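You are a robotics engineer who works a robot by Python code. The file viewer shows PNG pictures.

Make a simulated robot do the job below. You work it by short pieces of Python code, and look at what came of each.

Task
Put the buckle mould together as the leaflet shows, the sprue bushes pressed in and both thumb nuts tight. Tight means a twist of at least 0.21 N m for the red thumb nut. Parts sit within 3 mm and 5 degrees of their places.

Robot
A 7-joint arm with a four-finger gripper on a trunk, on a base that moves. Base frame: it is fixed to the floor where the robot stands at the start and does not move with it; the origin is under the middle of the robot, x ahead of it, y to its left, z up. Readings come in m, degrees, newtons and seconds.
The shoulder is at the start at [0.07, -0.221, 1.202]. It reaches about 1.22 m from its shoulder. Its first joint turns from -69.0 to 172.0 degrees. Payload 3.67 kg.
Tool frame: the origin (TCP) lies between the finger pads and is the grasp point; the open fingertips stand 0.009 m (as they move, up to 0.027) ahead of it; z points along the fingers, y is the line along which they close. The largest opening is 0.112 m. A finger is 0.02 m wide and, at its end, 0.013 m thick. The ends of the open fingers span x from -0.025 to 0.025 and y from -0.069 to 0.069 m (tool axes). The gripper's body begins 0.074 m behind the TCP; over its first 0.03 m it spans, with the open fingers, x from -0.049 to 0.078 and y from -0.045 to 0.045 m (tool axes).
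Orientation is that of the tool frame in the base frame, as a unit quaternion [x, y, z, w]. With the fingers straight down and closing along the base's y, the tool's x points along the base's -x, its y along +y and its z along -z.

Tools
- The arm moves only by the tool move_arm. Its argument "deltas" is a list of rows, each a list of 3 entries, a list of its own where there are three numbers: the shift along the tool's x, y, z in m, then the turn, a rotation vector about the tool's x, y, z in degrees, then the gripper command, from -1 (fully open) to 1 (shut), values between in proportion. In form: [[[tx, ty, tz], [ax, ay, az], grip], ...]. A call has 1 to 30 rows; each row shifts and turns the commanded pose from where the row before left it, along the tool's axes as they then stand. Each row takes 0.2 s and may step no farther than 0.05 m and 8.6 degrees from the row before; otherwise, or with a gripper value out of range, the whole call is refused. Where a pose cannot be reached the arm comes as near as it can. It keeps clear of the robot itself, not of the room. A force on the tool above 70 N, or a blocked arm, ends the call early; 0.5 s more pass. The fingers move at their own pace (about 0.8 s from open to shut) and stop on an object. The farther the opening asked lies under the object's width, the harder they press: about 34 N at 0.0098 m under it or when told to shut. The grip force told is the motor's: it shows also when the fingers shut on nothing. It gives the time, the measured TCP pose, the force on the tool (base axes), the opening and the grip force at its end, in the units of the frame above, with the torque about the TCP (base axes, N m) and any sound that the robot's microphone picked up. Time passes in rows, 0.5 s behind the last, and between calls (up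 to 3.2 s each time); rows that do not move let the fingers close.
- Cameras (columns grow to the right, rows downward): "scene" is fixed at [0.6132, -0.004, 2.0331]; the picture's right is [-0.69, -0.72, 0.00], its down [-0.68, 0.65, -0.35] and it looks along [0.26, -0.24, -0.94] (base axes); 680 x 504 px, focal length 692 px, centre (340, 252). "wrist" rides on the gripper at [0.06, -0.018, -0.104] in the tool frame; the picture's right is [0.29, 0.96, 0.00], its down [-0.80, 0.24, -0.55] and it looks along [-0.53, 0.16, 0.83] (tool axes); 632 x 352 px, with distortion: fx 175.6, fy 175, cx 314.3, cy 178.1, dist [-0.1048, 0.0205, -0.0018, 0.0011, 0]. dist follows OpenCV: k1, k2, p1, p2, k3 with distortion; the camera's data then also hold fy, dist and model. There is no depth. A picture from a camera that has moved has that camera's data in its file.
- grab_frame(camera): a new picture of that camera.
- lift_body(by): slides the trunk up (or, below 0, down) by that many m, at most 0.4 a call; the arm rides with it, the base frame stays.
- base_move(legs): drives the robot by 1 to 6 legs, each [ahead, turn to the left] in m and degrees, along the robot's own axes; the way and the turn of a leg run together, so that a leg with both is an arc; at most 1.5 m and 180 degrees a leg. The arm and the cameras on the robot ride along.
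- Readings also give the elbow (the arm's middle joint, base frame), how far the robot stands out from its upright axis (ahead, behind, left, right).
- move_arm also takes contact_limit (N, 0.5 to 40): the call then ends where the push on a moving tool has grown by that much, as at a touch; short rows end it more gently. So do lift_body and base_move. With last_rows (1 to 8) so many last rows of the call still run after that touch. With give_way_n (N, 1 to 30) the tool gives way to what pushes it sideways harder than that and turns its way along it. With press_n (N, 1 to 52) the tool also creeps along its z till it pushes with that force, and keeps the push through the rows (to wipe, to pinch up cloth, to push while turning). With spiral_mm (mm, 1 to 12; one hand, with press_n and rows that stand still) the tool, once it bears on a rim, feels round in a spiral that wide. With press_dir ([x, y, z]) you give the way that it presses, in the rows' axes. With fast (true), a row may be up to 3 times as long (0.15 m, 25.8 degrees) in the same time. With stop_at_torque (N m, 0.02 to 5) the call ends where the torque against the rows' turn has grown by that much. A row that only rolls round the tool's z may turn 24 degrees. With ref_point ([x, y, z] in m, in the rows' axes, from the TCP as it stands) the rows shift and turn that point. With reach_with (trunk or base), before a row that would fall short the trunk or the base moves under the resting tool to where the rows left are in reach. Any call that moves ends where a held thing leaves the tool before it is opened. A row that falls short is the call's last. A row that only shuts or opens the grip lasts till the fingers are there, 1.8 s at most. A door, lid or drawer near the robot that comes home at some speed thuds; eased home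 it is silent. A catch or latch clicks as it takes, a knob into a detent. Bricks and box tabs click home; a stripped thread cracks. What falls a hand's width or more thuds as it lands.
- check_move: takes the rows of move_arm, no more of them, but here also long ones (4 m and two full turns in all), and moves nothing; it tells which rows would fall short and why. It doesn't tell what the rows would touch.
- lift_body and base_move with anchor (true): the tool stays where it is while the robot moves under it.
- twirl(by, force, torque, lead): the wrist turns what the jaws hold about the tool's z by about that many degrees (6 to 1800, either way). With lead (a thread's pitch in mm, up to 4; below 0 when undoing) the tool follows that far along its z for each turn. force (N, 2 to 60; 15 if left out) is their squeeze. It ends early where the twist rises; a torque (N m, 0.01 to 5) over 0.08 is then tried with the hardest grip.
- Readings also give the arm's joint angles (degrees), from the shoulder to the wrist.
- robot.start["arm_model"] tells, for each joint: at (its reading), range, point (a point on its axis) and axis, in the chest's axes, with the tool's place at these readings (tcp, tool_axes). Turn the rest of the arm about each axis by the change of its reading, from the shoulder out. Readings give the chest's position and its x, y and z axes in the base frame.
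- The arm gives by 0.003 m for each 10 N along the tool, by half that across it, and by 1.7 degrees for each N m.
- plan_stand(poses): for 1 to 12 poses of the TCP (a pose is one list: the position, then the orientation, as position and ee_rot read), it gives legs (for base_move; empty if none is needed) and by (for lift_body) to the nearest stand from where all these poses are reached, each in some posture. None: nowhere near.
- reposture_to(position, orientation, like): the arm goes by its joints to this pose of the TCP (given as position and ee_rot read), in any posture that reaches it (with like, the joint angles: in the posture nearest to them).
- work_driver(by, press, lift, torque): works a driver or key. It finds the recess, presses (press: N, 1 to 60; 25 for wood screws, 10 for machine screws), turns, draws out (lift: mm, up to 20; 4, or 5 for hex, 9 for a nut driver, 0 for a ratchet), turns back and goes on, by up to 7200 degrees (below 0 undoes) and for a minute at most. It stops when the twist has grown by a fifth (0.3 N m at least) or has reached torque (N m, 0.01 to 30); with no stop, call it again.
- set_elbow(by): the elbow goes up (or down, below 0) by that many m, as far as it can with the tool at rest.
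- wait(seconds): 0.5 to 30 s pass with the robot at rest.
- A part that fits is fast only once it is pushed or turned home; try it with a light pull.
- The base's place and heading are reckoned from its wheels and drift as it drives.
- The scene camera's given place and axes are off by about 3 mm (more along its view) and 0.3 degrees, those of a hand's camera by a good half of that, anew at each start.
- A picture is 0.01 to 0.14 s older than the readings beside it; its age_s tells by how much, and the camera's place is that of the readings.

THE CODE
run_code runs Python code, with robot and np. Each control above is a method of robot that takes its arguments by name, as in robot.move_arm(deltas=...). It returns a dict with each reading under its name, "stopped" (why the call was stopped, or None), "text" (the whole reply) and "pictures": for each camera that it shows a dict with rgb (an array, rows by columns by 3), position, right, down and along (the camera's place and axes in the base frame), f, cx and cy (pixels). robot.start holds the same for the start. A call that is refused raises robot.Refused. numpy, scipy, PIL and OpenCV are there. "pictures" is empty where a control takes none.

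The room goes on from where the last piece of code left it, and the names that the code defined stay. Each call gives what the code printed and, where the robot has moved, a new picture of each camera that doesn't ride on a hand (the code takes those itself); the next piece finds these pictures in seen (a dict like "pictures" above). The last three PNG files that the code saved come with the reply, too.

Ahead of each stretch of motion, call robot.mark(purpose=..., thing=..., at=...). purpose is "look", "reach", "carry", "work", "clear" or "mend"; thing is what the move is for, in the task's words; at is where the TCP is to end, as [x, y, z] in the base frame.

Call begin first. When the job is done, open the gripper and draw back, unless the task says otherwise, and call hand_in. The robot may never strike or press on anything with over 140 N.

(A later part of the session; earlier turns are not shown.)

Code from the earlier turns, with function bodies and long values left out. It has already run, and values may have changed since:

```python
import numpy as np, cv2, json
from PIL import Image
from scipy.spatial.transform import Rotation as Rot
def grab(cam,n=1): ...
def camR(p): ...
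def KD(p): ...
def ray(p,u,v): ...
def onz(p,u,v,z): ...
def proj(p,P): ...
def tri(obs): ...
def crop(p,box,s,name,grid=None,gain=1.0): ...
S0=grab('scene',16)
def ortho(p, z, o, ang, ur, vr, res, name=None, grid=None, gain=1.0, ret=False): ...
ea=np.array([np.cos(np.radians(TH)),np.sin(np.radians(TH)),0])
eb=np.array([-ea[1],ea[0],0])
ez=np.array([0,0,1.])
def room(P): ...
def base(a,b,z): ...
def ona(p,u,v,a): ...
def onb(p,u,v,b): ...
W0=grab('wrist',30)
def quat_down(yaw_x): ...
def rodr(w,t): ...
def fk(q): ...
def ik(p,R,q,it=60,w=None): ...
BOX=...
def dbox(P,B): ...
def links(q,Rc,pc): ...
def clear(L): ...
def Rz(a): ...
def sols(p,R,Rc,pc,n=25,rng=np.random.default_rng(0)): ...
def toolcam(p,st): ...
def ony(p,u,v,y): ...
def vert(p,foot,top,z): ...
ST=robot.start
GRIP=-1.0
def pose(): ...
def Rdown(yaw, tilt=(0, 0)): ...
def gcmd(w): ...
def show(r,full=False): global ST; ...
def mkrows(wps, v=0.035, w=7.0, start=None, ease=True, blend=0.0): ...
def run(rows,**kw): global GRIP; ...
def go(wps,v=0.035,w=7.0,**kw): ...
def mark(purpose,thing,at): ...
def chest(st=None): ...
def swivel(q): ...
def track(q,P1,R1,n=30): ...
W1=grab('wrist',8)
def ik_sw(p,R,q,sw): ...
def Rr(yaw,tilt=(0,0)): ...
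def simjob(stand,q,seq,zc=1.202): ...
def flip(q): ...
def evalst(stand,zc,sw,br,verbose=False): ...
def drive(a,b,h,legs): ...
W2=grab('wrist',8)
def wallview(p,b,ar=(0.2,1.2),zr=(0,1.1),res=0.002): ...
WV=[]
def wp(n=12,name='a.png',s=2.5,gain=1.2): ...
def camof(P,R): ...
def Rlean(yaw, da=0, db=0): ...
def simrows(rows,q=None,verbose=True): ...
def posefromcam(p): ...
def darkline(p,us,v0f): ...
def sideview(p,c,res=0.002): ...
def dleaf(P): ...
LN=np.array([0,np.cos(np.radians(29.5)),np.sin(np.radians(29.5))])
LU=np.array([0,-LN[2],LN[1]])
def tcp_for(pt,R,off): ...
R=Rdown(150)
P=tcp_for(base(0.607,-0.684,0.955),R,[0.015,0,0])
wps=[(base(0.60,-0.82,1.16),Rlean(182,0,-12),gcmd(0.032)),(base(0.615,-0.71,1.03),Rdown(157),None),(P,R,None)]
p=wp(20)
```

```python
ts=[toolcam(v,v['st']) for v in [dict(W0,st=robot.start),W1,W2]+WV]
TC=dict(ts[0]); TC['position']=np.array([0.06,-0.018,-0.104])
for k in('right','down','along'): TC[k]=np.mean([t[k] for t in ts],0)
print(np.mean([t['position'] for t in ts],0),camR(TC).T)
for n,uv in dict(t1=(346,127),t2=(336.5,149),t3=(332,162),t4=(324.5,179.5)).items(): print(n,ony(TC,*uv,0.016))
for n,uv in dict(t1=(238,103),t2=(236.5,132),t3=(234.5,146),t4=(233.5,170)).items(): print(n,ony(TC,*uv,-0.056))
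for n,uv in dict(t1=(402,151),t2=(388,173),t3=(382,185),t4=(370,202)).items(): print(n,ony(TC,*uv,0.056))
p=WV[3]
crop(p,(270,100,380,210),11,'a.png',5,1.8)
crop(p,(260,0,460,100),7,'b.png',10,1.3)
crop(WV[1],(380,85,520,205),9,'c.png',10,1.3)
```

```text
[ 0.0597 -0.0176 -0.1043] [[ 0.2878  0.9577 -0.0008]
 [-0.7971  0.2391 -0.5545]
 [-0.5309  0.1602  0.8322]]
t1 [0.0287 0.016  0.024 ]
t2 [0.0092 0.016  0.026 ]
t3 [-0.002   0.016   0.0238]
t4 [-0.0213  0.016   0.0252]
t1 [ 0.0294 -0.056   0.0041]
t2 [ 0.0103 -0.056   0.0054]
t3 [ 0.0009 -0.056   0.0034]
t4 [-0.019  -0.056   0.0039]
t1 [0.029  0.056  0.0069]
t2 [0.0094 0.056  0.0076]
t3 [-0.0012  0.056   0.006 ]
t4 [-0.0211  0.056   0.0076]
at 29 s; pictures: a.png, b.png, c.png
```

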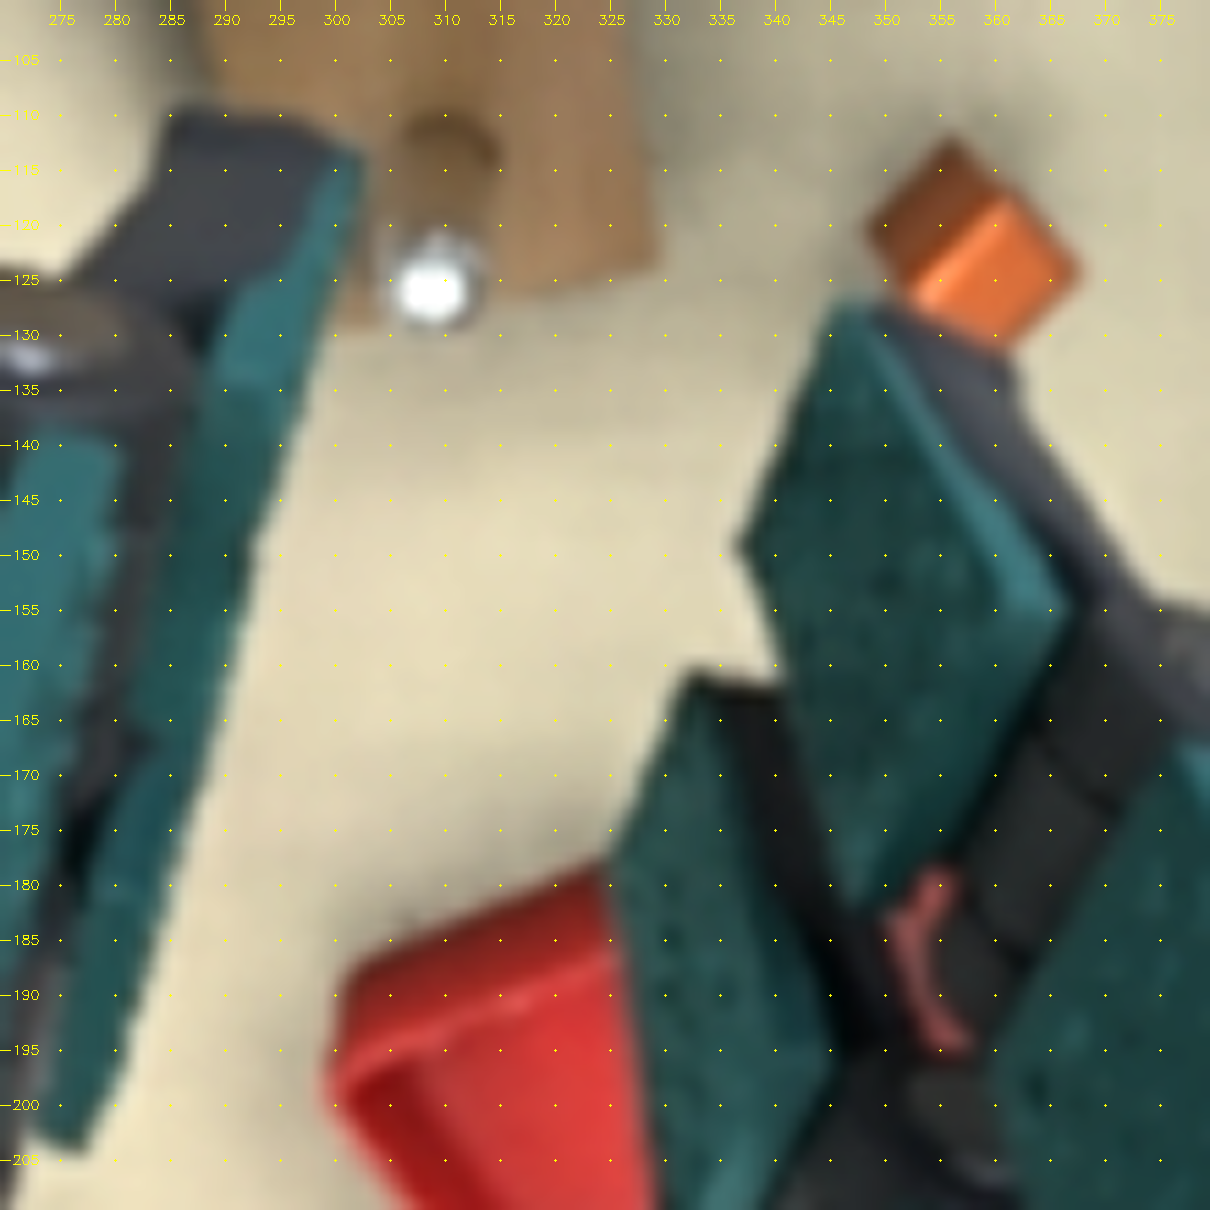

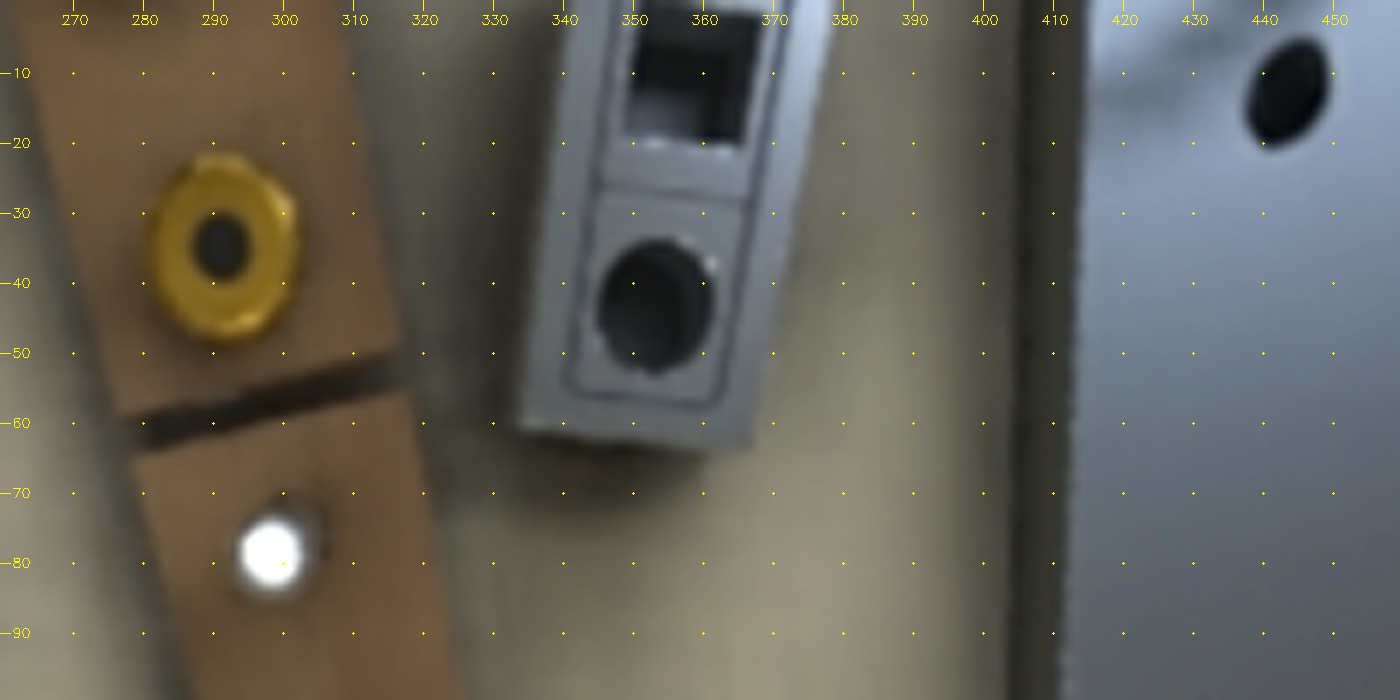

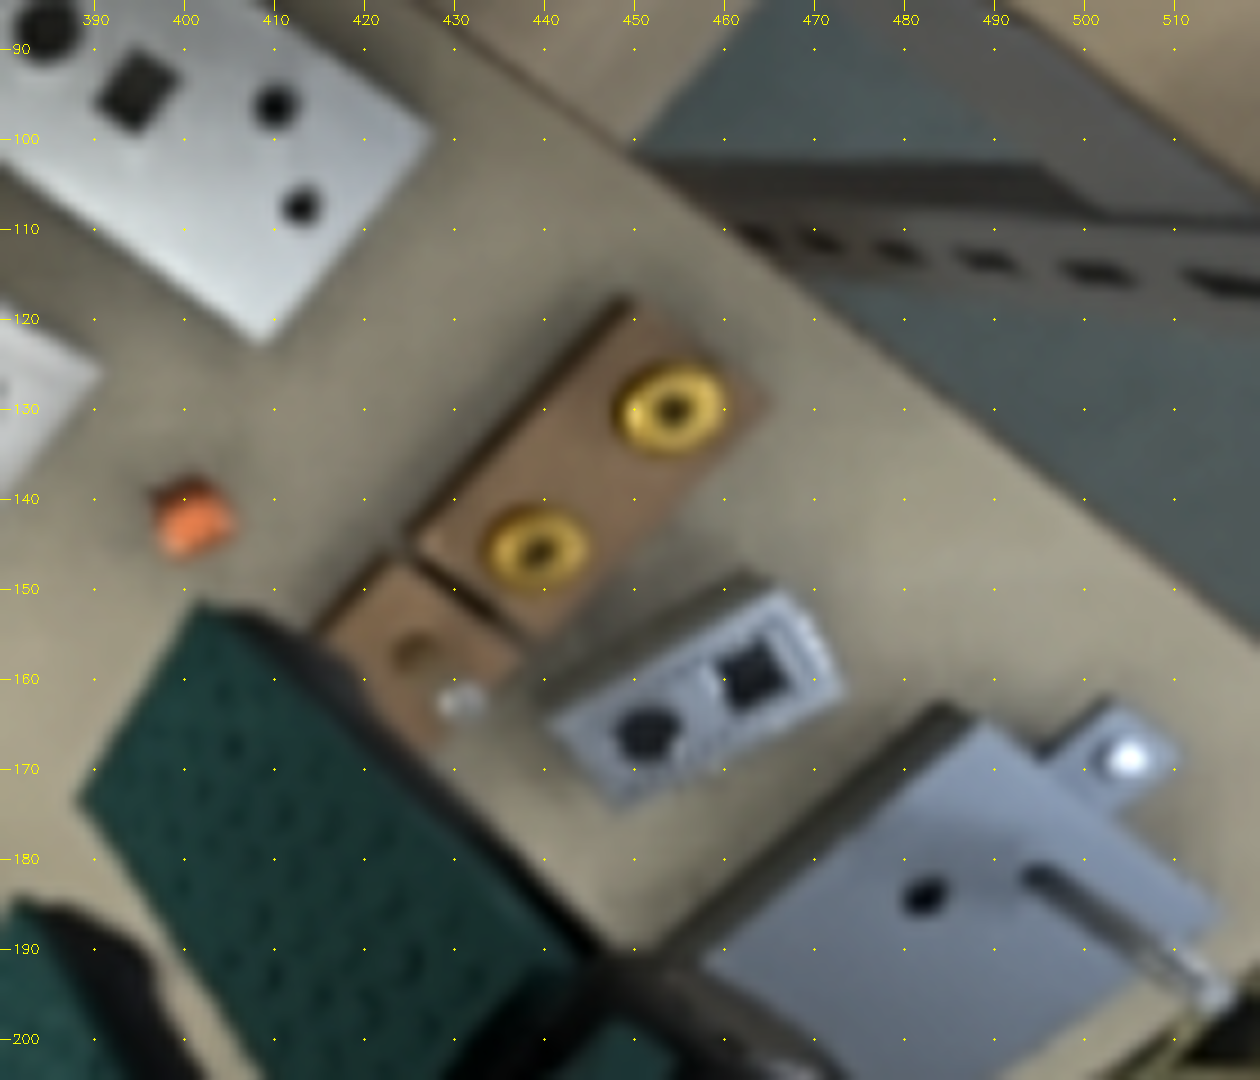

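```python
from scipy.optimize import least_squares
RC0=Rot.from_matrix(camR(TC)); PC0=np.array([0.06,-0.018,-0.104])
MOUNT=np.zeros(6)
def viewpose(p):
    Ra=Rot.from_quat(p['st']['ee_rot']); Pa=np.array(p['st']['position'])
    Rb=Rot.from_matrix(camR(p))*RC0.inv(); Pb=np.array(p['position'])-Rb.apply(PC0)
    return (Pa+Pb)/2,Rot.concatenate([Ra,Rb]).mean()
def mkcam(p,P,R,m=None):
    m=MOUNT if m is None else m
    M=(R*Rot.from_rotvec(m[3:])*RC0).as_matrix(); q=dict(p)
    q.update(position=P+R.apply(PC0+m[:3]),right=M[:,0],down=M[:,1],along=M[:,2]); return q
def tcam(p=None,m=None): return mkcam(p or W0,np.zeros(3),Rot.identity(),m)
CORR={}
def cam(i):
    p=WV[i]; P,R=viewpose(p); c=CORR.get(i,np.zeros(6)); return mkcam(p,P+c[:3],Rot.from_rotvec(c[3:])*R)
PADS=[(0,[0.025,0.016],(344.8,127)),(0,[0.005,0.016],(336.2,149)),(0,[-0.005,0.016],(331.7,160.7)),(0,[-0.025,0.016],(324.7,178.5)),(0,[0.025,-0.016],(302.8,113.3)),
(1,[0.025,-0.056],(238.2,102.3)),(1,[0.005,-0.056],(236.7,132)),(1,[-0.005,-0.056],(234.7,145.5)),(1,[-0.025,-0.056],(233.7,170)),
(1,[0.025,0.056],(401.5,151)),(1,[0.005,0.056],(387.8,173.3)),(1,[-0.005,0.056],(381.5,184)),(1,[-0.025,0.056],(369.8,202))]
OBS={'holeR':[(0,271.3,80.7),(1,482.2,184.1),(3,443.4,12.9)],'holeL':[(0,305.8,195),(3,420.6,190.8)],'bushR':[(0,166.5,71.5),(1,454.3,130.1)],'bushL':[(0,181.5,101),(1,439.3,145.8),(3,291.2,34.7)],
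'tp1':[(0,127,96.5),(1,412.9,107.4),(3,190.5,30.2)],'tp2':[(0,110.7,90.5),(1,410,96.2),(3,164.7,18)],'pinR':[(1,430.7,162.5),(3,298.3,78.6)],'insRound':[(1,451.3,166),(3,353.2,43.2)]}
def BA(OBS,fitmount=True,verbose=True,sig=0.4):
    global MOUNT
    vs=sorted({o[0] for L in OBS.values() for o in L}); names=list(OBS); VP={i:viewpose(WV[i]) for i in vs}
    X0=[tri([(cam(i),u,v) for i,u,v in OBS[n]])[0] for n in names]
    def res(x):
        m=x[:6] if fitmount else MOUNT; zt=x[6:8]; C=x[8:8+6*len(vs)].reshape(-1,6); X=x[8+6*len(vs):].reshape(-1,3)
        r=[x[:3]/0.003,x[3:6]/np.radians(0.25),(zt-[0.027,0.009])/0.0015,(C/np.array([4e-4]*3+[np.radians(0.07)]*3)).ravel()]
        t=tcam(W0,m); r.append(((proj(t,[[*xy,zt[k]] for k,xy,uv in PADS])-[uv for k,xy,uv in PADS])/0.8).ravel())
        cs={i:mkcam(WV[i],VP[i][0]+C[j,:3],Rot.from_rotvec(C[j,3:])*VP[i][1],m) for j,i in enumerate(vs)}
        for n,Xn in zip(names,X):
            for i,u,v in OBS[n]: r.append((proj(cs[i],Xn)[0]-[u,v])/sig)
        return np.concatenate(r)
    s=least_squares(res,np.r_[MOUNT,0.027,0.009,np.zeros(6*len(vs)),np.ravel(X0)],x_scale=1e-3,loss='soft_l1'); x=s.x
    if fitmount: MOUNT=x[:6]
    for j,i in enumerate(vs): CORR[i]=x[8+6*j:14+6*j]
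    X=dict(zip(names,x[8+6*len(vs):].reshape(-1,3)))
    if verbose:
        print('mount mm',MOUNT[:3]*1e3,'deg',np.degrees(MOUNT[3:]),'tips',x[6:8],'cost',s.cost)
        print('pad res',(proj(tcam(),[[*xy,x[6+k]] for k,xy,uv in PADS])-[uv for k,xy,uv in PADS]).round(1).tolist())
        for n in names: print(n,room(X[n]),[np.round(proj(cam(i),X[n])[0]-[u,v],1).tolist() for i,u,v in OBS[n]])
        print({i:(CORR[i][:3]*1e3).round(1).tolist() for i in vs})
    return X
XP=BA(OBS)
c=cam(3); print('pinL top',room(onz(c,308.8,126,XP['pinR'][2])),'foot',room(onz(c,310.2,114.7,0.866)))
```

```text
mount mm [-4.1691  0.5611  2.2235] deg [-0.0524 -0.0365 -0.0104] tips [0.0267 0.0088] cost 6.290083989517866
pad res [[0.5, -1.1], [-0.3, 0.4], [-0.0, -0.6], [-0.7, 0.8], [0.7, -0.2], [0.2, -0.2], [-0.6, 0.6], [0.5, 0.5], [0.2, -0.2], [0.0, -0.4], [-0.2, 0.3], [-0.3, -0.1], [-0.1, 0.2]]
holeR [ 0.5445 -0.5474  0.8683] [[-0.0, 0.0], [0.1, -0.2], [0.0, 0.1]]
holeL [ 0.7485 -0.551   0.8667] [[-0.0, -0.0], [0.0, 0.0]]
bushR [ 0.4943 -0.6823  0.874 ] [[-0.0, -0.0], [-0.0, 0.0]]
bushL [ 0.5344 -0.6834  0.8744] [[-0.0, 0.1], [-0.1, -0.1], [0.0, -0.1]]
tp1 [ 0.5035 -0.7757  0.8635] [[0.2, 0.1], [-0.1, 0.1], [-0.1, -0.2]]
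tp2 [ 0.4892 -0.7943  0.864 ] [[-0.0, -0.3], [0.1, 0.1], [-0.0, 0.1]]
pinR [ 0.5696 -0.6841  0.9035] [[-0.1, 0.1], [-0.0, -0.0]]
insRound [ 0.5527 -0.6305  0.8709] [[0.1, -0.1], [-0.0, 0.0]]
{0: [0.0, 0.1, -0.1], 1: [0.0, 0.0, -0.0], 3: [-0.1, -0.1, 0.1]}
pinL top [ 0.6101 -0.6852  0.9035] foot [ 0.6089 -0.6842  0.866 ]
at 29 s; pictures: none, as the robot has not moved
```

```python
def pose():
    if WV and WV[-1]['st'] is ST:
        P,R=viewpose(WV[-1]); c=CORR.get(len(WV)-1,np.zeros(6)); return P+c[:3],Rot.from_rotvec(c[3:])*R
    return np.array(ST['position']),Rot.from_quat(ST['ee_rot'])
def grip_row(g): return [[0.,0.,0.],[0.,0.,0.],float(g)]
R=Rdown(150); P=tcp_for(base(0.6098,-0.6849,0.912),R,[0.015,0,0])
mark('reach','guide pin',P)
rows=mkrows([(P+0.025*ez,R,None),(P,R,None)],v=0.02)+[grip_row(GRIP),grip_row(1)]
run(rows)
p=wp(20,None); crop(p,(240,60,400,220),7,'b.png',10,1.6)
```

```text
t 30.3 stop: None | room [ 0.6235 -0.6929  0.9106] yaw 149.7 z [ 0.001 -0.003 -1.   ] F [1.  2.1 0.1] T [ 0.07 -0.05 -0.02] w 0.01 ff 33.9
   q [139.3, 28.5, -52.5, 106.6, 34.1, -32.1, -85.0] elbow [ 0.722 -0.429  1.522] chest z 1.2011
   > mean force: [0.2, 0.5, -0.11]
   > joints allow a turn about the tool's z of: [280.0, -150.0]
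view 4
at 30 s; pictures: scene, b.png
```

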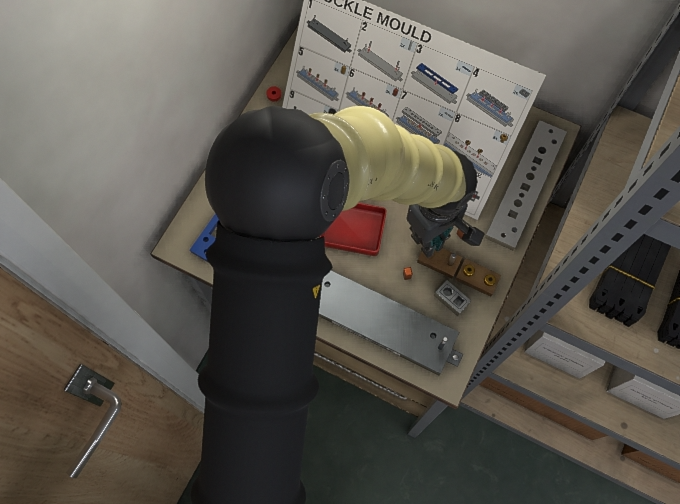

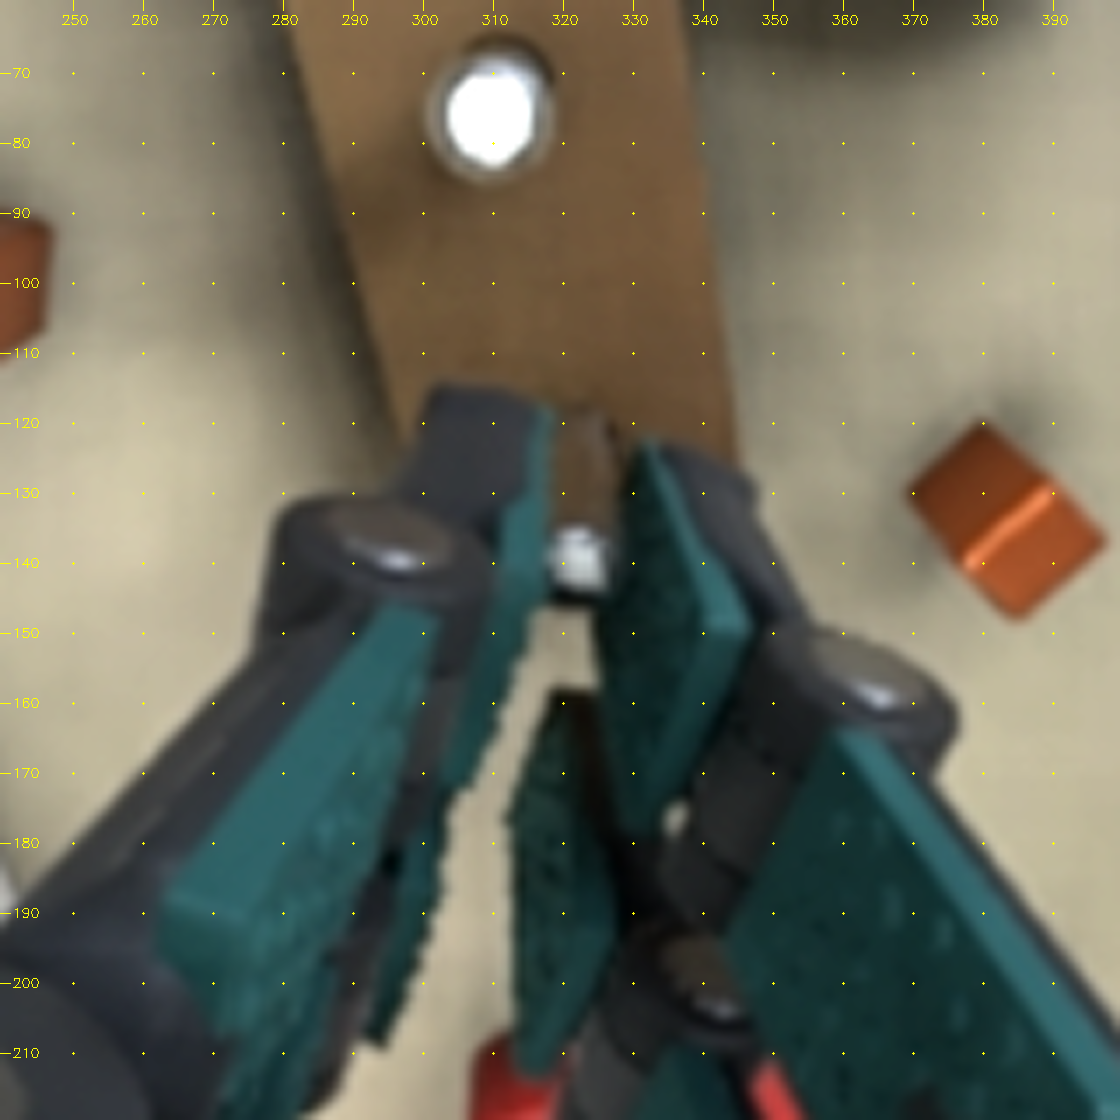

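```python
def ontz(uv,z): return onz(tcam(),uv[0],uv[1],z)
def intool(X):
    P,R=pose(); return R.inv().apply(np.array(X)-P)
print('pin top in tool',intool(base(0.6101,-0.6852,0.9035)),ontz((322.2,139.3),0.0075),'pinR',room(onz(cam(4),309.7,76.2,0.9035)))
P0,R0=pose(); R=Rdown(145); off=[0.015,0,0]
H=XP['holeR'].copy(); H[2]=0.94
P=tcp_for(H,R,off)
mark('carry','guide pin',P-0.025*ez)
wps=[(P0+0.035*ez,None,None),(P0+base(-0.015,0.04,0.055),None,None),(P+base(0.008,-0.015,0.015),R,None),(P,R,None)]
go(wps,v=[0.015,0.03,0.035,0.015])
p=wp(20); crop(p,(270,60,380,170),10,'b.png',5,1.6)
```

```text
pin top in tool [0.016  0.     0.0069] [ 0.0168 -0.0001  0.0075] pinR [ 0.5713 -0.6838  0.9035]
t 32.9 stop: None | room [ 0.5571 -0.5557  0.9403] yaw 145.1 z [-0.003  0.004 -1.   ] F [ 0.   0.4 -0.5] T [-0.01  0.   -0.03] w 0.01 ff 34.0
   q [152.1, 25.8, -61.1, 126.1, 35.3, -22.5, -91.3] elbow [ 0.664 -0.374  1.596] chest z 1.1998
   > joints allow a turn about the tool's z of: [290.0, -130.0]
view 5
at 33 s; pictures: scene, a.png, b.png
```

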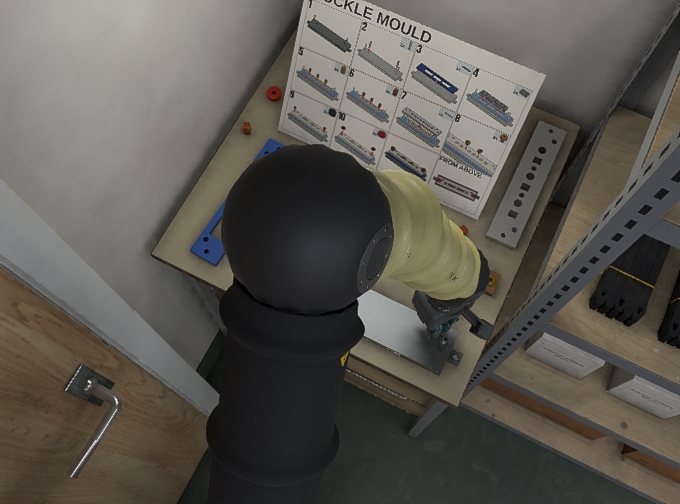

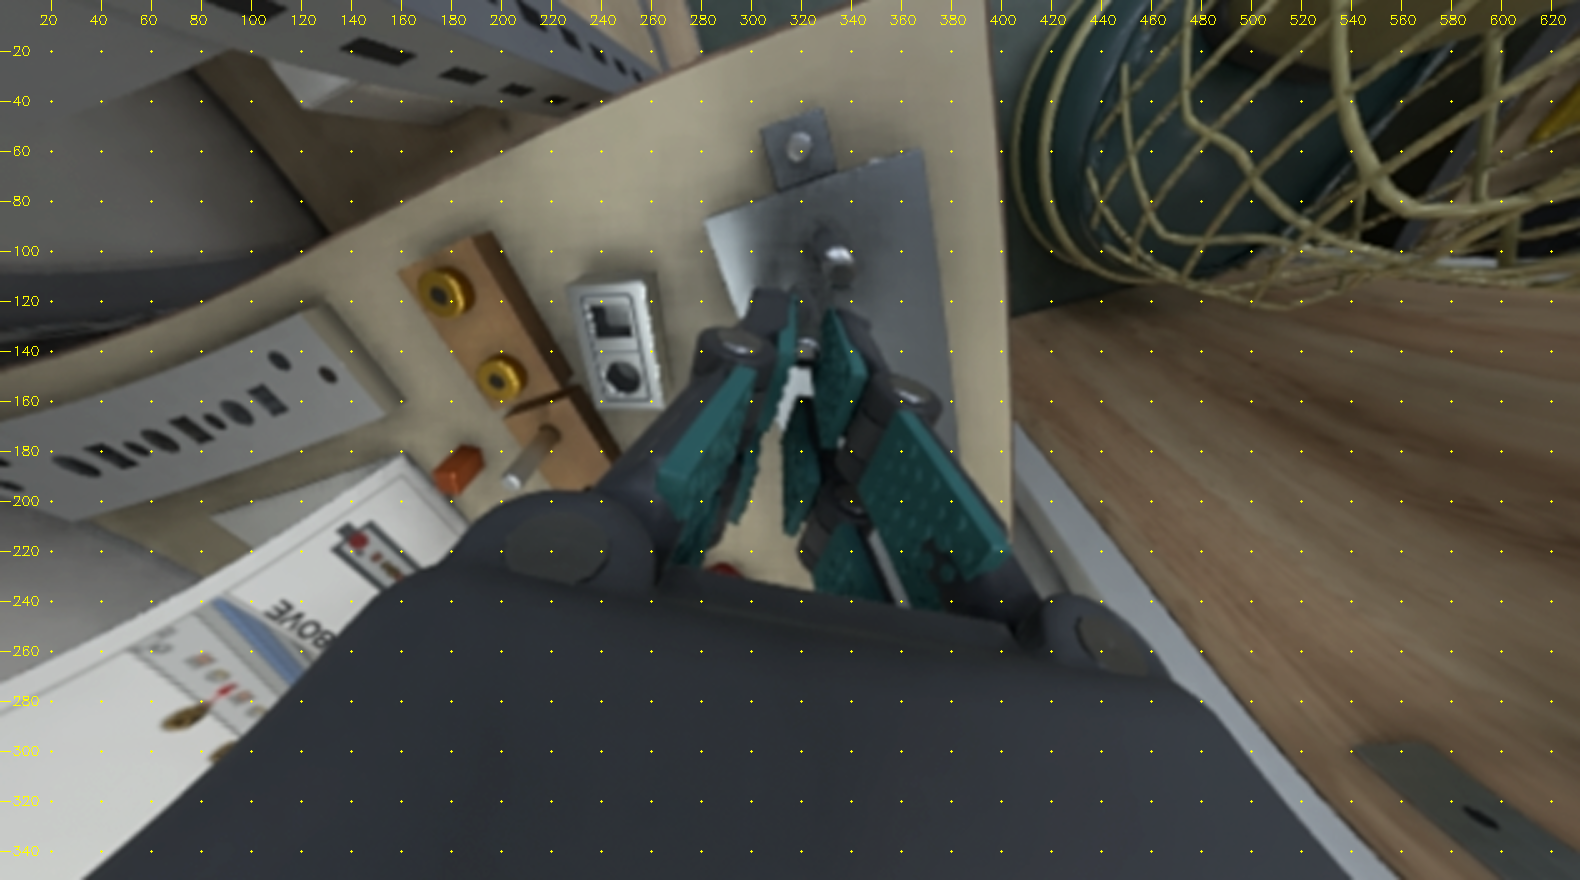

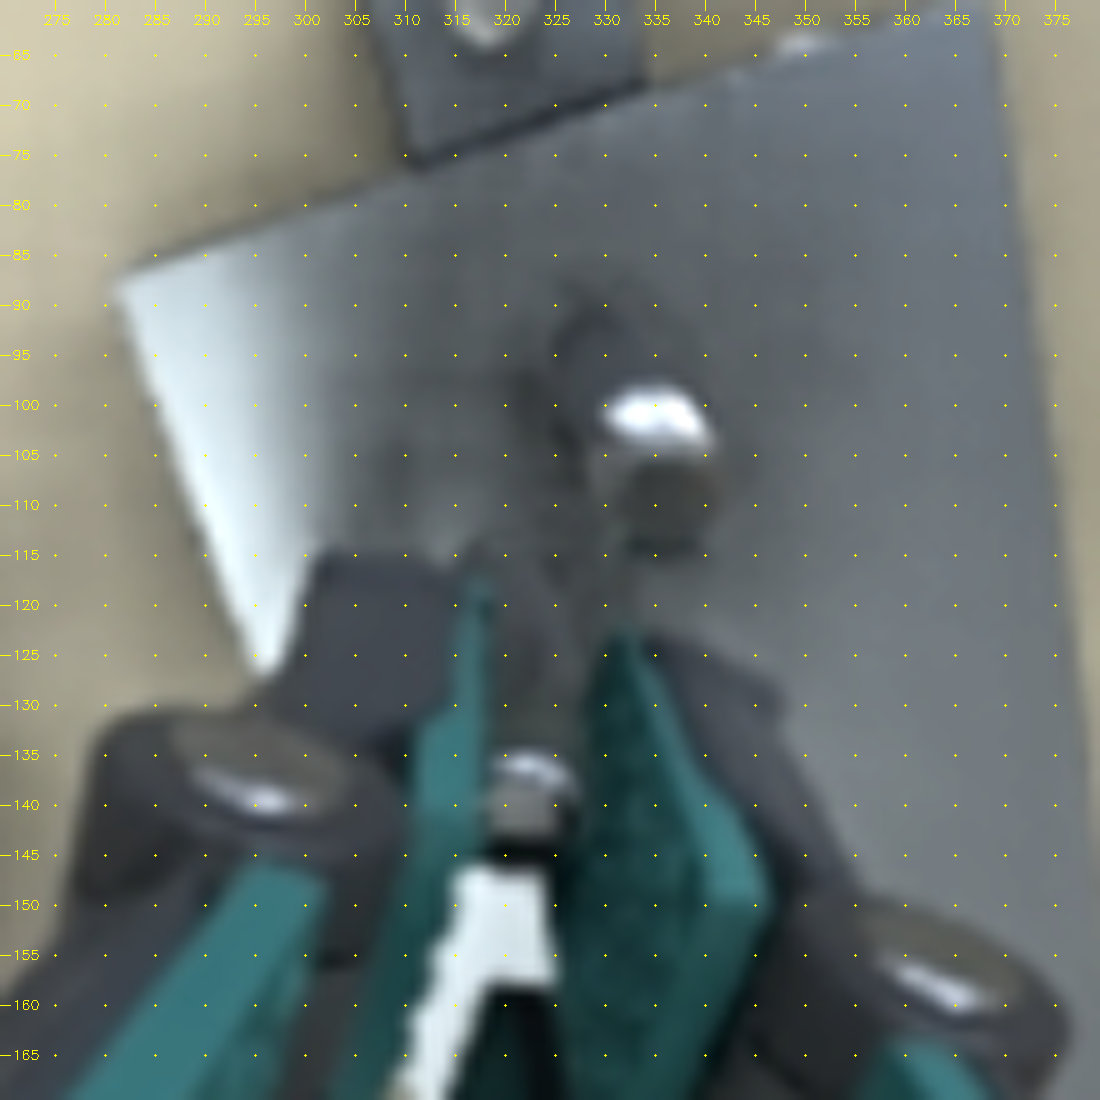

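```python
from scipy.ndimage import map_coordinates
def sample(c,P):
    uv=proj(c,P.reshape(-1,3)); im=c['flt']
    return np.stack([map_coordinates(im[...,k],[uv[:,1],uv[:,0]],order=3,mode='nearest') for k in range(3)],-1).reshape(P.shape[:-1]+(3,))
def circfit(c,X,r,pol=1,dr=0.0022,arc=(0,360),fixr=False,it=2,chan=None):
    X=np.array(X,float); th=np.radians(np.arange(arc[0],arc[1],7.5)); E=np.cos(th)[:,None]*ea+np.sin(th)[:,None]*eb
    for k in range(it):
        rs=np.linspace(max(r-dr,1e-4),r+dr,45); I=sample(c,X+E[:,None,:]*rs[None,:,None]); I=I.mean(-1) if chan is None else I@np.array(chan)
        G=np.gradient(I,axis=1); G=G*pol if pol else np.abs(G); j=G.argmax(1); g=G.max(1); ok=(j>0)&(j<44)&(g>0.25*np.median(g))
        pts=(E*rs[j][:,None])[ok][:,:2]
        s=least_squares(lambda x:(np.linalg.norm(pts-x[:2],axis=1)-(r if fixr else x[2]))/2e-4,[0,0,r],loss='cauchy',x_scale=1e-3)
        X[:2]+=s.x[:2]; r=r if fixr else s.x[2]
    return X,r,float(np.median(np.abs(s.fun))*2e-4)
RAD=dict(holeR=0.0053,holeL=0.0053,bushR=0.0037,bushL=0.0037,tp1=0.0045,tp2=0.0053,insRound=0.0075)
def addobs(i,names,X=None):
    c=cam(i)
    for n in names:
        Y,r,e=circfit(c,XP[n],RAD[n],dr=0.003); uv=proj(c,Y)[0]
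        OBS[n]=[o for o in OBS.get(n,[]) if o[0]!=i]+[(i,*uv)]
        print(i,n,'r %.2f e %.2f'%(r*1e3,e*1e3),'d',(room(Y-XP[n])*1e3).round(1)[:2],uv.round(1))
addobs(0,['holeR','bushR','bushL','tp1','tp2']); addobs(1,['holeR','bushR','bushL','tp1','tp2','insRound']); addobs(3,['holeR','bushL','tp1','tp2','insRound']); addobs(4,['bushL','insRound']); addobs(5,['bushR','bushL','tp1','tp2','insRound'])
OBS['pinR']+= [(4,309.7,76.2)]
XP=BA(OBS,sig=0.3)
print('hole in tool',intool(XP['holeR']))
c=cam(5); print('stud top',room(onz(c,336,110,0.929)),'plate corner',room(onz(c,280.8,87.5,0.868)),room(onz(cam(1),486.5,163.5,0.868)))
crop(WV[4],(0,0,632,352),2.5,'a.png',20,1.2)
```

```text
0 holeR r 5.30 e 0.12 d [0.3 0.2] [271.5  80.9]
0 bushR r 3.20 e 0.10 d [ 0.4 -0.7] [166.2  72. ]
0 bushL r 3.04 e 0.04 d [0.4 0.1] [181.7 101.4]
0 tp1 r 4.20 e 0.08 d [ 0.6 -0.3] [127.4  97.1]
0 tp2 r 4.89 e 0.09 d [ 0.7 -0.2] [111.   90.8]
1 holeR r 4.49 e 0.15 d [0.7 0.6] [482.3 184.3]
1 bushR r 3.37 e 0.15 d [-0.2  0.2] [454.4 130.1]
1 bushL r 2.81 e 0.21 d [-0.4  0.8] [439.7 145.8]
1 tp1 r 3.54 e 0.16 d [-0.3  0.5] [413.  107.5]
1 tp2 r 4.25 e 0.16 d [0.2 0.5] [410.2  96.5]
1 insRound r 6.99 e 0.29 d [0.1 0.5] [451.5 166.1]
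3 holeR r 5.25 e 0.07 d [0.1 0. ] [443.5  13. ]
3 bushL r 3.69 e 0.02 d [ 0.2 -0.1] [291.2  34.9]
3 tp1 r 4.54 e 0.07 d [ 0.3 -0.2] [190.4  30.4]
3 tp2 r 5.13 e 0.08 d [ 0.5 -0.1] [165.   18.8]
3 insRound r 7.63 e 0.07 d [ 0.2 -0.1] [353.2  43.5]
4 bushL r 3.81 e 0.01 d [1.7 0.2] [298.   13.3]
4 insRound r 7.75 e 0.12 d [1.7 0.2] [384.9  26.7]
5 bushR r 3.46 e 0.08 d [ 1.4 -0.1] [175.  117.9]
5 bushL r 3.38 e 0.08 d [1.2 0.8] [198.3 152.2]
5 tp1 r 4.21 e 0.09 d [1.4 0.7] [130.6 149.5]
5 tp2 r 4.89 e 0.14 d [1.6 1.1] [111.3 144. ]
5 insRound r 7.36 e 0.15 d [0.9 1.3] [248.9 150.5]
mount mm [-3.7687  0.6344  2.6511] deg [-0.0469 -0.23    0.0426] tips [0.0268 0.0091] cost 10.78373009973235
pad res [[0.5, -1.1], [-0.3, 0.5], [-0.0, -0.6], [-0.7, 0.7], [0.7, -0.2], [0.1, -0.1], [-0.7, 0.7], [0.5, 0.6], [0.3, -0.2], [0.0, -0.4], [-0.2, 0.3], [-0.2, -0.2], [-0.1, 0.1]]
holeR [ 0.5456 -0.5472  0.8679] [[0.0, 0.1], [0.2, -0.3], [0.0, 0.0]]
holeL [ 0.7491 -0.5512  0.8671] [[-0.0, -0.0], [0.0, 0.0]]
bushR [ 0.4954 -0.6825  0.8742] [[0.0, 0.0], [-0.0, 0.1], [-0.0, -0.1]]
bushL [ 0.5353 -0.6831  0.8742] [[0.0, 0.0], [-0.2, 0.0], [0.0, -0.0], [0.0, -0.0], [-0.0, -0.0]]
tp1 [ 0.5046 -0.7754  0.8636] [[0.0, -0.1], [-0.0, 0.1], [-0.1, 0.0], [0.0, -0.0]]
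tp2 [ 0.4904 -0.794   0.8639] [[0.1, -0.0], [0.1, -0.0], [-0.1, 0.0], [-0.0, 0.0]]
pinR [ 0.5705 -0.6838  0.9024] [[-0.0, 0.1], [0.1, 0.2], [-0.1, -0.1]]
insRound [ 0.5537 -0.6301  0.8699] [[-0.0, -0.1], [0.1, -0.0], [0.0, 0.1], [-0.1, -0.0]]
{0: [0.2, 0.3, -0.2], 1: [0.1, -0.1, -0.1], 3: [0.3, 0.4, 0.2], 4: [-0.8, -0.3, -0.0], 5: [-0.2, -0.3, 0.1]}
hole in tool [0.0139 0.0011 0.0723]
stud top [ 0.5281 -0.5332  0.929 ] plate corner [ 0.5078 -0.5725  0.868 ] [ 0.5088 -0.5778  0.868 ]
at 33 s; pictures: a.png
```

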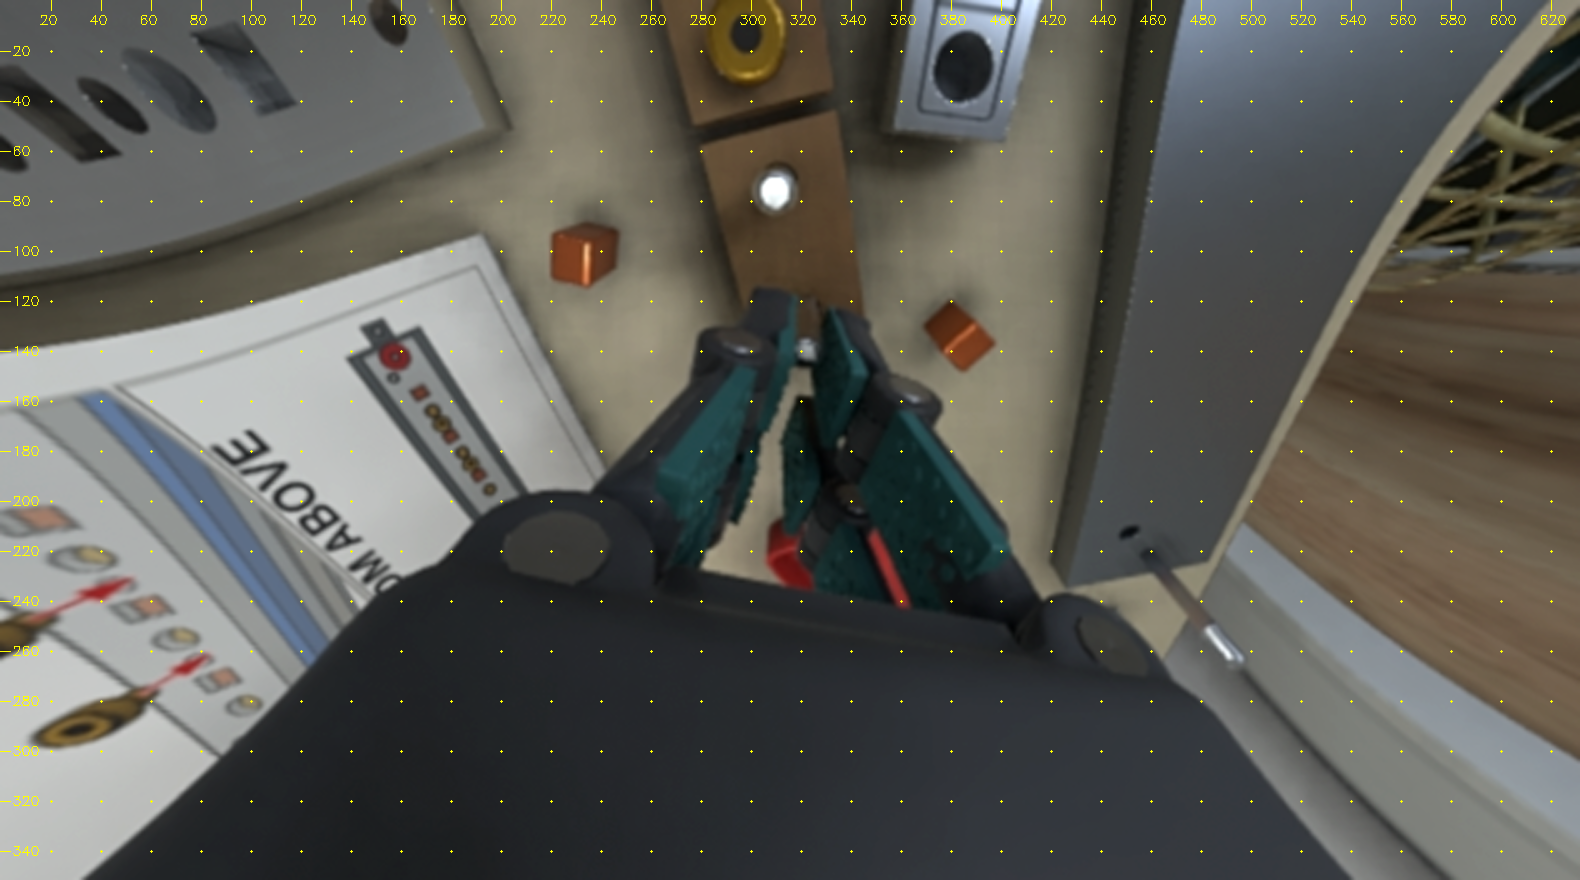

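```python
def down_rows(d,step=0.003,g=None):
    n=int(np.ceil(d/step)); return [[[0.,0.,float(d/n)],[0.,0.,0.],float(GRIP if g is None else g)] for i in range(n)]
R=Rdown(145); H=XP['holeR'].copy(); H[2]=0.934
P=tcp_for(H,R,[0.0162,0,0])
mark('carry','guide pin',P-0.024*ez)
rows=mkrows([(P,R,None)],v=0.006)+down_rows(0.030,0.003)
run(rows,contact_limit=7)
p=wp(12,None); crop(p,(270,60,380,170),8,'b.png',5,1.6)
```

```text
t 35.6 stop: stopped in row 11: the force on the tool changed by as much as was asked; the commanded pose now lies on the row's line, as far along as the tool got | room [ 0.5583 -0.5574  0.9136] yaw 144.8 z [ 0.003 -0.004 -1.   ] F [0.7 0.9 2.1] T [ 0.09 -0.02  0.  ] w 0.01 ff 33.7
   q [151.8, 29.2, -59.2, 125.8, 35.6, -18.9, -91.2] elbow [ 0.647 -0.396  1.577] chest z 1.2026
   > joints allow a turn about the tool's z of: [290.0, -140.0]
   > stopped in row 11: the force on the tool changed by as much as was asked; the commanded pose now lies on the row's line, as far along as the tool got
view 6
at 36 s; pictures: scene, b.png
```

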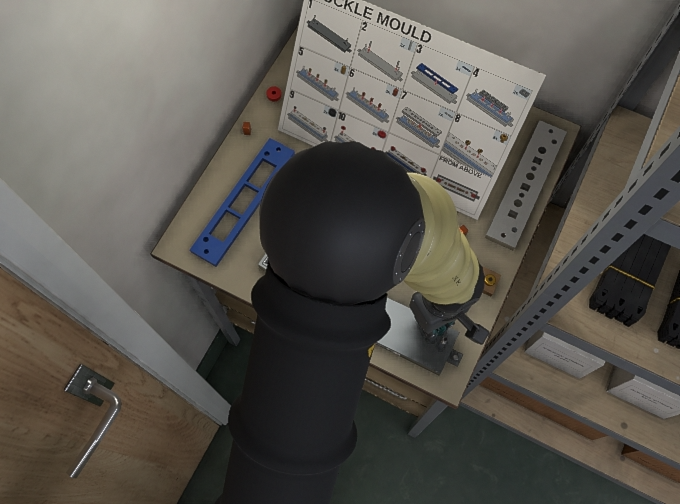

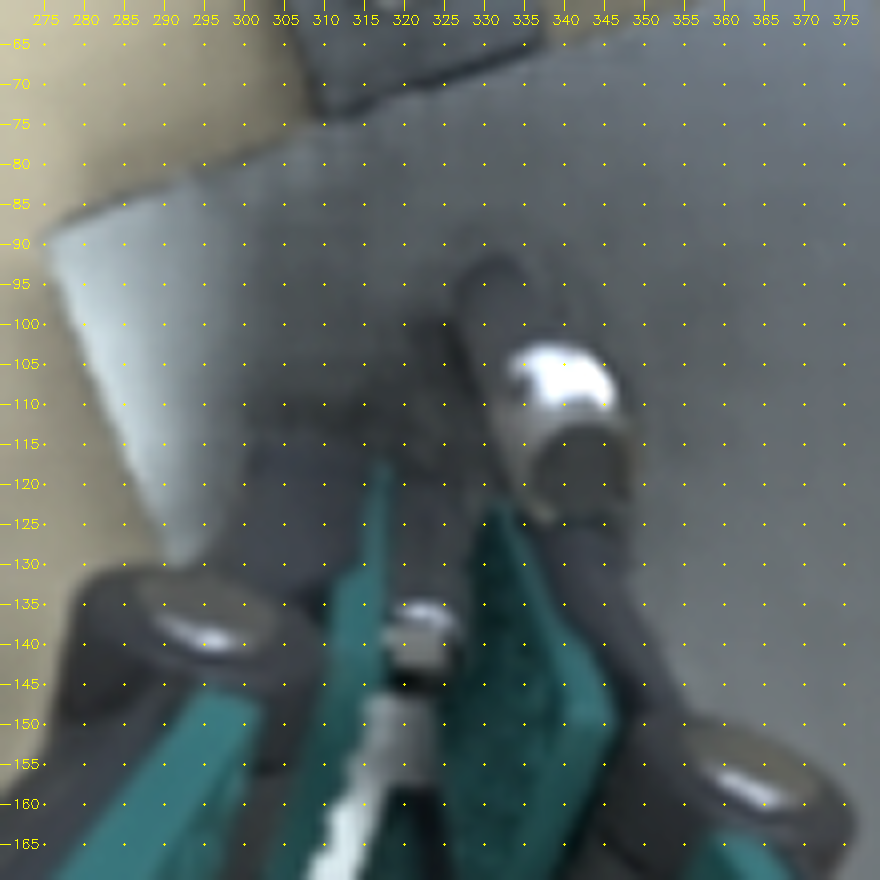

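```python
P0,R0=pose(); g=gcmd(0.028)
mark('clear','guide pin',P0+0.05*ez)
R=Rdown(55); T=XP['pinR'].copy(); T[2]=0.955; P=tcp_for(T,R,[0.015,0,0])
GRIP=g
rows=[grip_row(g)]+mkrows([(P0+0.05*ez,None,None)],v=0.025)
run(rows)
mark('reach','guide pin',P-0.043*ez)
wps=[(P+base(0,0.04,0.015),Rdown(75),None),(P,R,None)]; simrows(mkrows(wps,w=8))
go(wps,w=8)
p=wp(20)
```

```text
t 37.3 stop: None | room [ 0.5583 -0.5566  0.9613] yaw 144.7 z [ 0.003 -0.004 -1.   ] F [-0.4 -0.4 -0.3] T [-0.01 -0.02 -0.02] w 0.0279 ff 0.1
   q [153.5, 23.6, -62.2, 126.4, 33.8, -24.4, -89.4] elbow [ 0.668 -0.356  1.608] chest z 1.2012
   > joints allow a turn about the tool's z of: [290.0, -130.0]
sim 13 rows q [126.  21. -67. 107.  60. -50. -14.] sw -42 err 0.000 dq 7 clear 0.139 rack rack 0.139 [ 0.83 -0.42  1.47]
t 40.3 stop: None | room [ 0.562  -0.6976  0.957 ] yaw 55.3 z [ 0.004  0.001 -1.   ] F [ 0.8  0.8 -0.7] T [0.   0.   0.01] w 0.0279 ff 0.0
   q [126.6, 21.0, -67.4, 106.3, 59.3, -50.2, -13.4] elbow [ 0.824 -0.422  1.473] chest z 1.2024
   > joints allow a turn about the tool's z of: [190.0, -220.0]
view 7
at 40 s; pictures: scene, a.png
```

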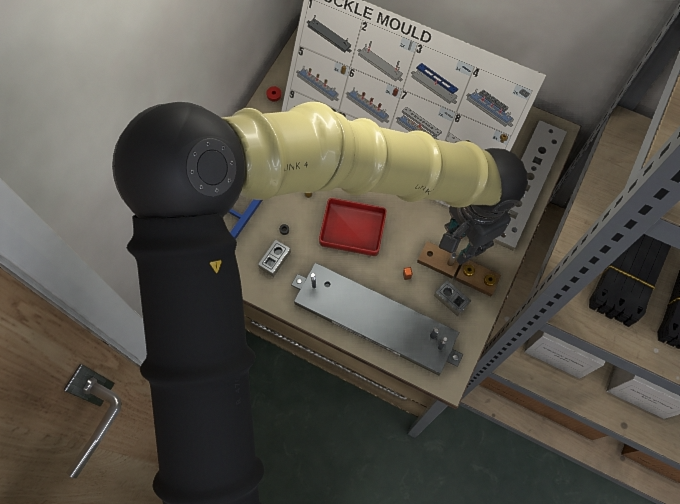

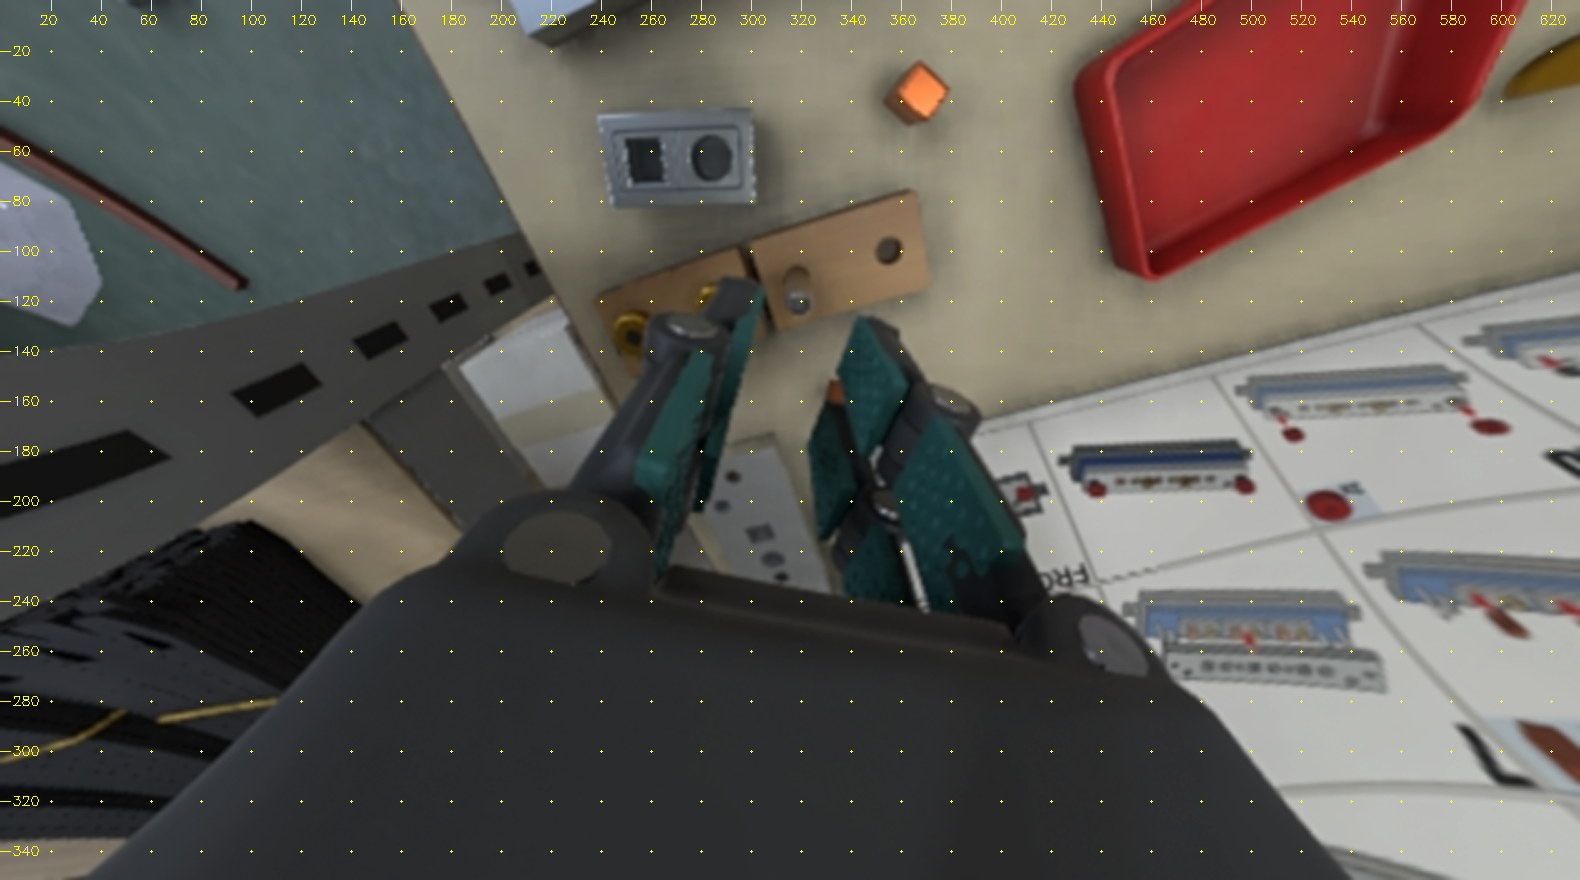

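```python
addobs(7,['insRound','tp1','tp2'])
c=cam(7); Y,r,e=circfit(c,XP['pinR'],0.005,pol=0,dr=0.002); print(room(Y),r,e,proj(c,Y), room(onz(c,318.6,120.2,0.9024)))
crop(WV[7],(295,85,375,140),12,'b.png',5,1.5)
Y,r,e=circfit(c,onz(c,354.7,99.3,0.868),0.0053); print('empty block hole',room(Y),r,e)
OBS['pinR']+= [(7,318.6,120.2)]
XP=BA(OBS,sig=0.3)
```

```text
7 insRound r 7.81 e 0.13 d [-0.2 -0.3] [284.2  63. ]
7 tp1 r 4.06 e 0.12 d [-0.6 -0.6] [292.9 190.4]
7 tp2 r 4.52 e 0.19 d [-1.  -0.1] [288.4 202. ]
[ 0.5701 -0.6848  0.9024] 0.0033981106088162155 0.00012587126610058086 [[319.6125 121.7149]] [ 0.5697 -0.6832  0.9024]
empty block hole [ 0.6095 -0.6838  0.868 ] 0.005419716836701382 7.174387375459512e-05
mount mm [-3.7851  0.7613  2.3101] deg [ 0.0005 -0.1766  0.0527] tips [0.0268 0.0089] cost 13.56120691833791
pad res [[0.4, -1.1], [-0.3, 0.5], [-0.1, -0.6], [-0.7, 0.7], [0.6, -0.1], [0.1, 0.0], [-0.6, 0.7], [0.5, 0.6], [0.3, -0.2], [-0.1, -0.3], [-0.3, 0.3], [-0.3, -0.2], [-0.1, 0.2]]
holeR [ 0.5453 -0.5472  0.8682] [[0.0, 0.1], [0.3, -0.3], [0.0, 0.1]]
holeL [ 0.7488 -0.5512  0.8672] [[-0.0, -0.0], [0.0, 0.0]]
bushR [ 0.4952 -0.6825  0.8745] [[0.0, 0.1], [-0.0, 0.1], [-0.1, -0.1]]
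bushL [ 0.5351 -0.683   0.8746] [[0.0, 0.0], [-0.2, 0.1], [0.1, -0.0], [-0.0, -0.0], [-0.0, -0.0]]
tp1 [ 0.5043 -0.7755  0.864 ] [[0.0, -0.1], [-0.0, 0.1], [-0.1, 0.1], [-0.0, -0.0], [-0.1, -0.2]]
tp2 [ 0.4901 -0.7939  0.8643] [[0.1, -0.1], [0.1, -0.0], [-0.1, -0.0], [-0.0, 0.0], [0.2, 0.0]]
pinR [ 0.5702 -0.6837  0.9017] [[-0.1, -0.0], [0.2, 0.1], [-0.0, -0.3], [0.5, 0.1]]
insRound [ 0.5534 -0.6301  0.8703] [[-0.0, -0.1], [0.0, 0.0], [-0.0, 0.1], [-0.1, 0.0], [-0.3, -0.1]]
{0: [0.2, 0.3, -0.2], 1: [0.0, -0.0, -0.1], 3: [0.2, 0.4, 0.2], 4: [-1.0, -0.3, -0.1], 5: [-0.2, -0.3, 0.1], 7: [0.2, 0.0, 0.1]}
at 40 s; pictures: b.png
```

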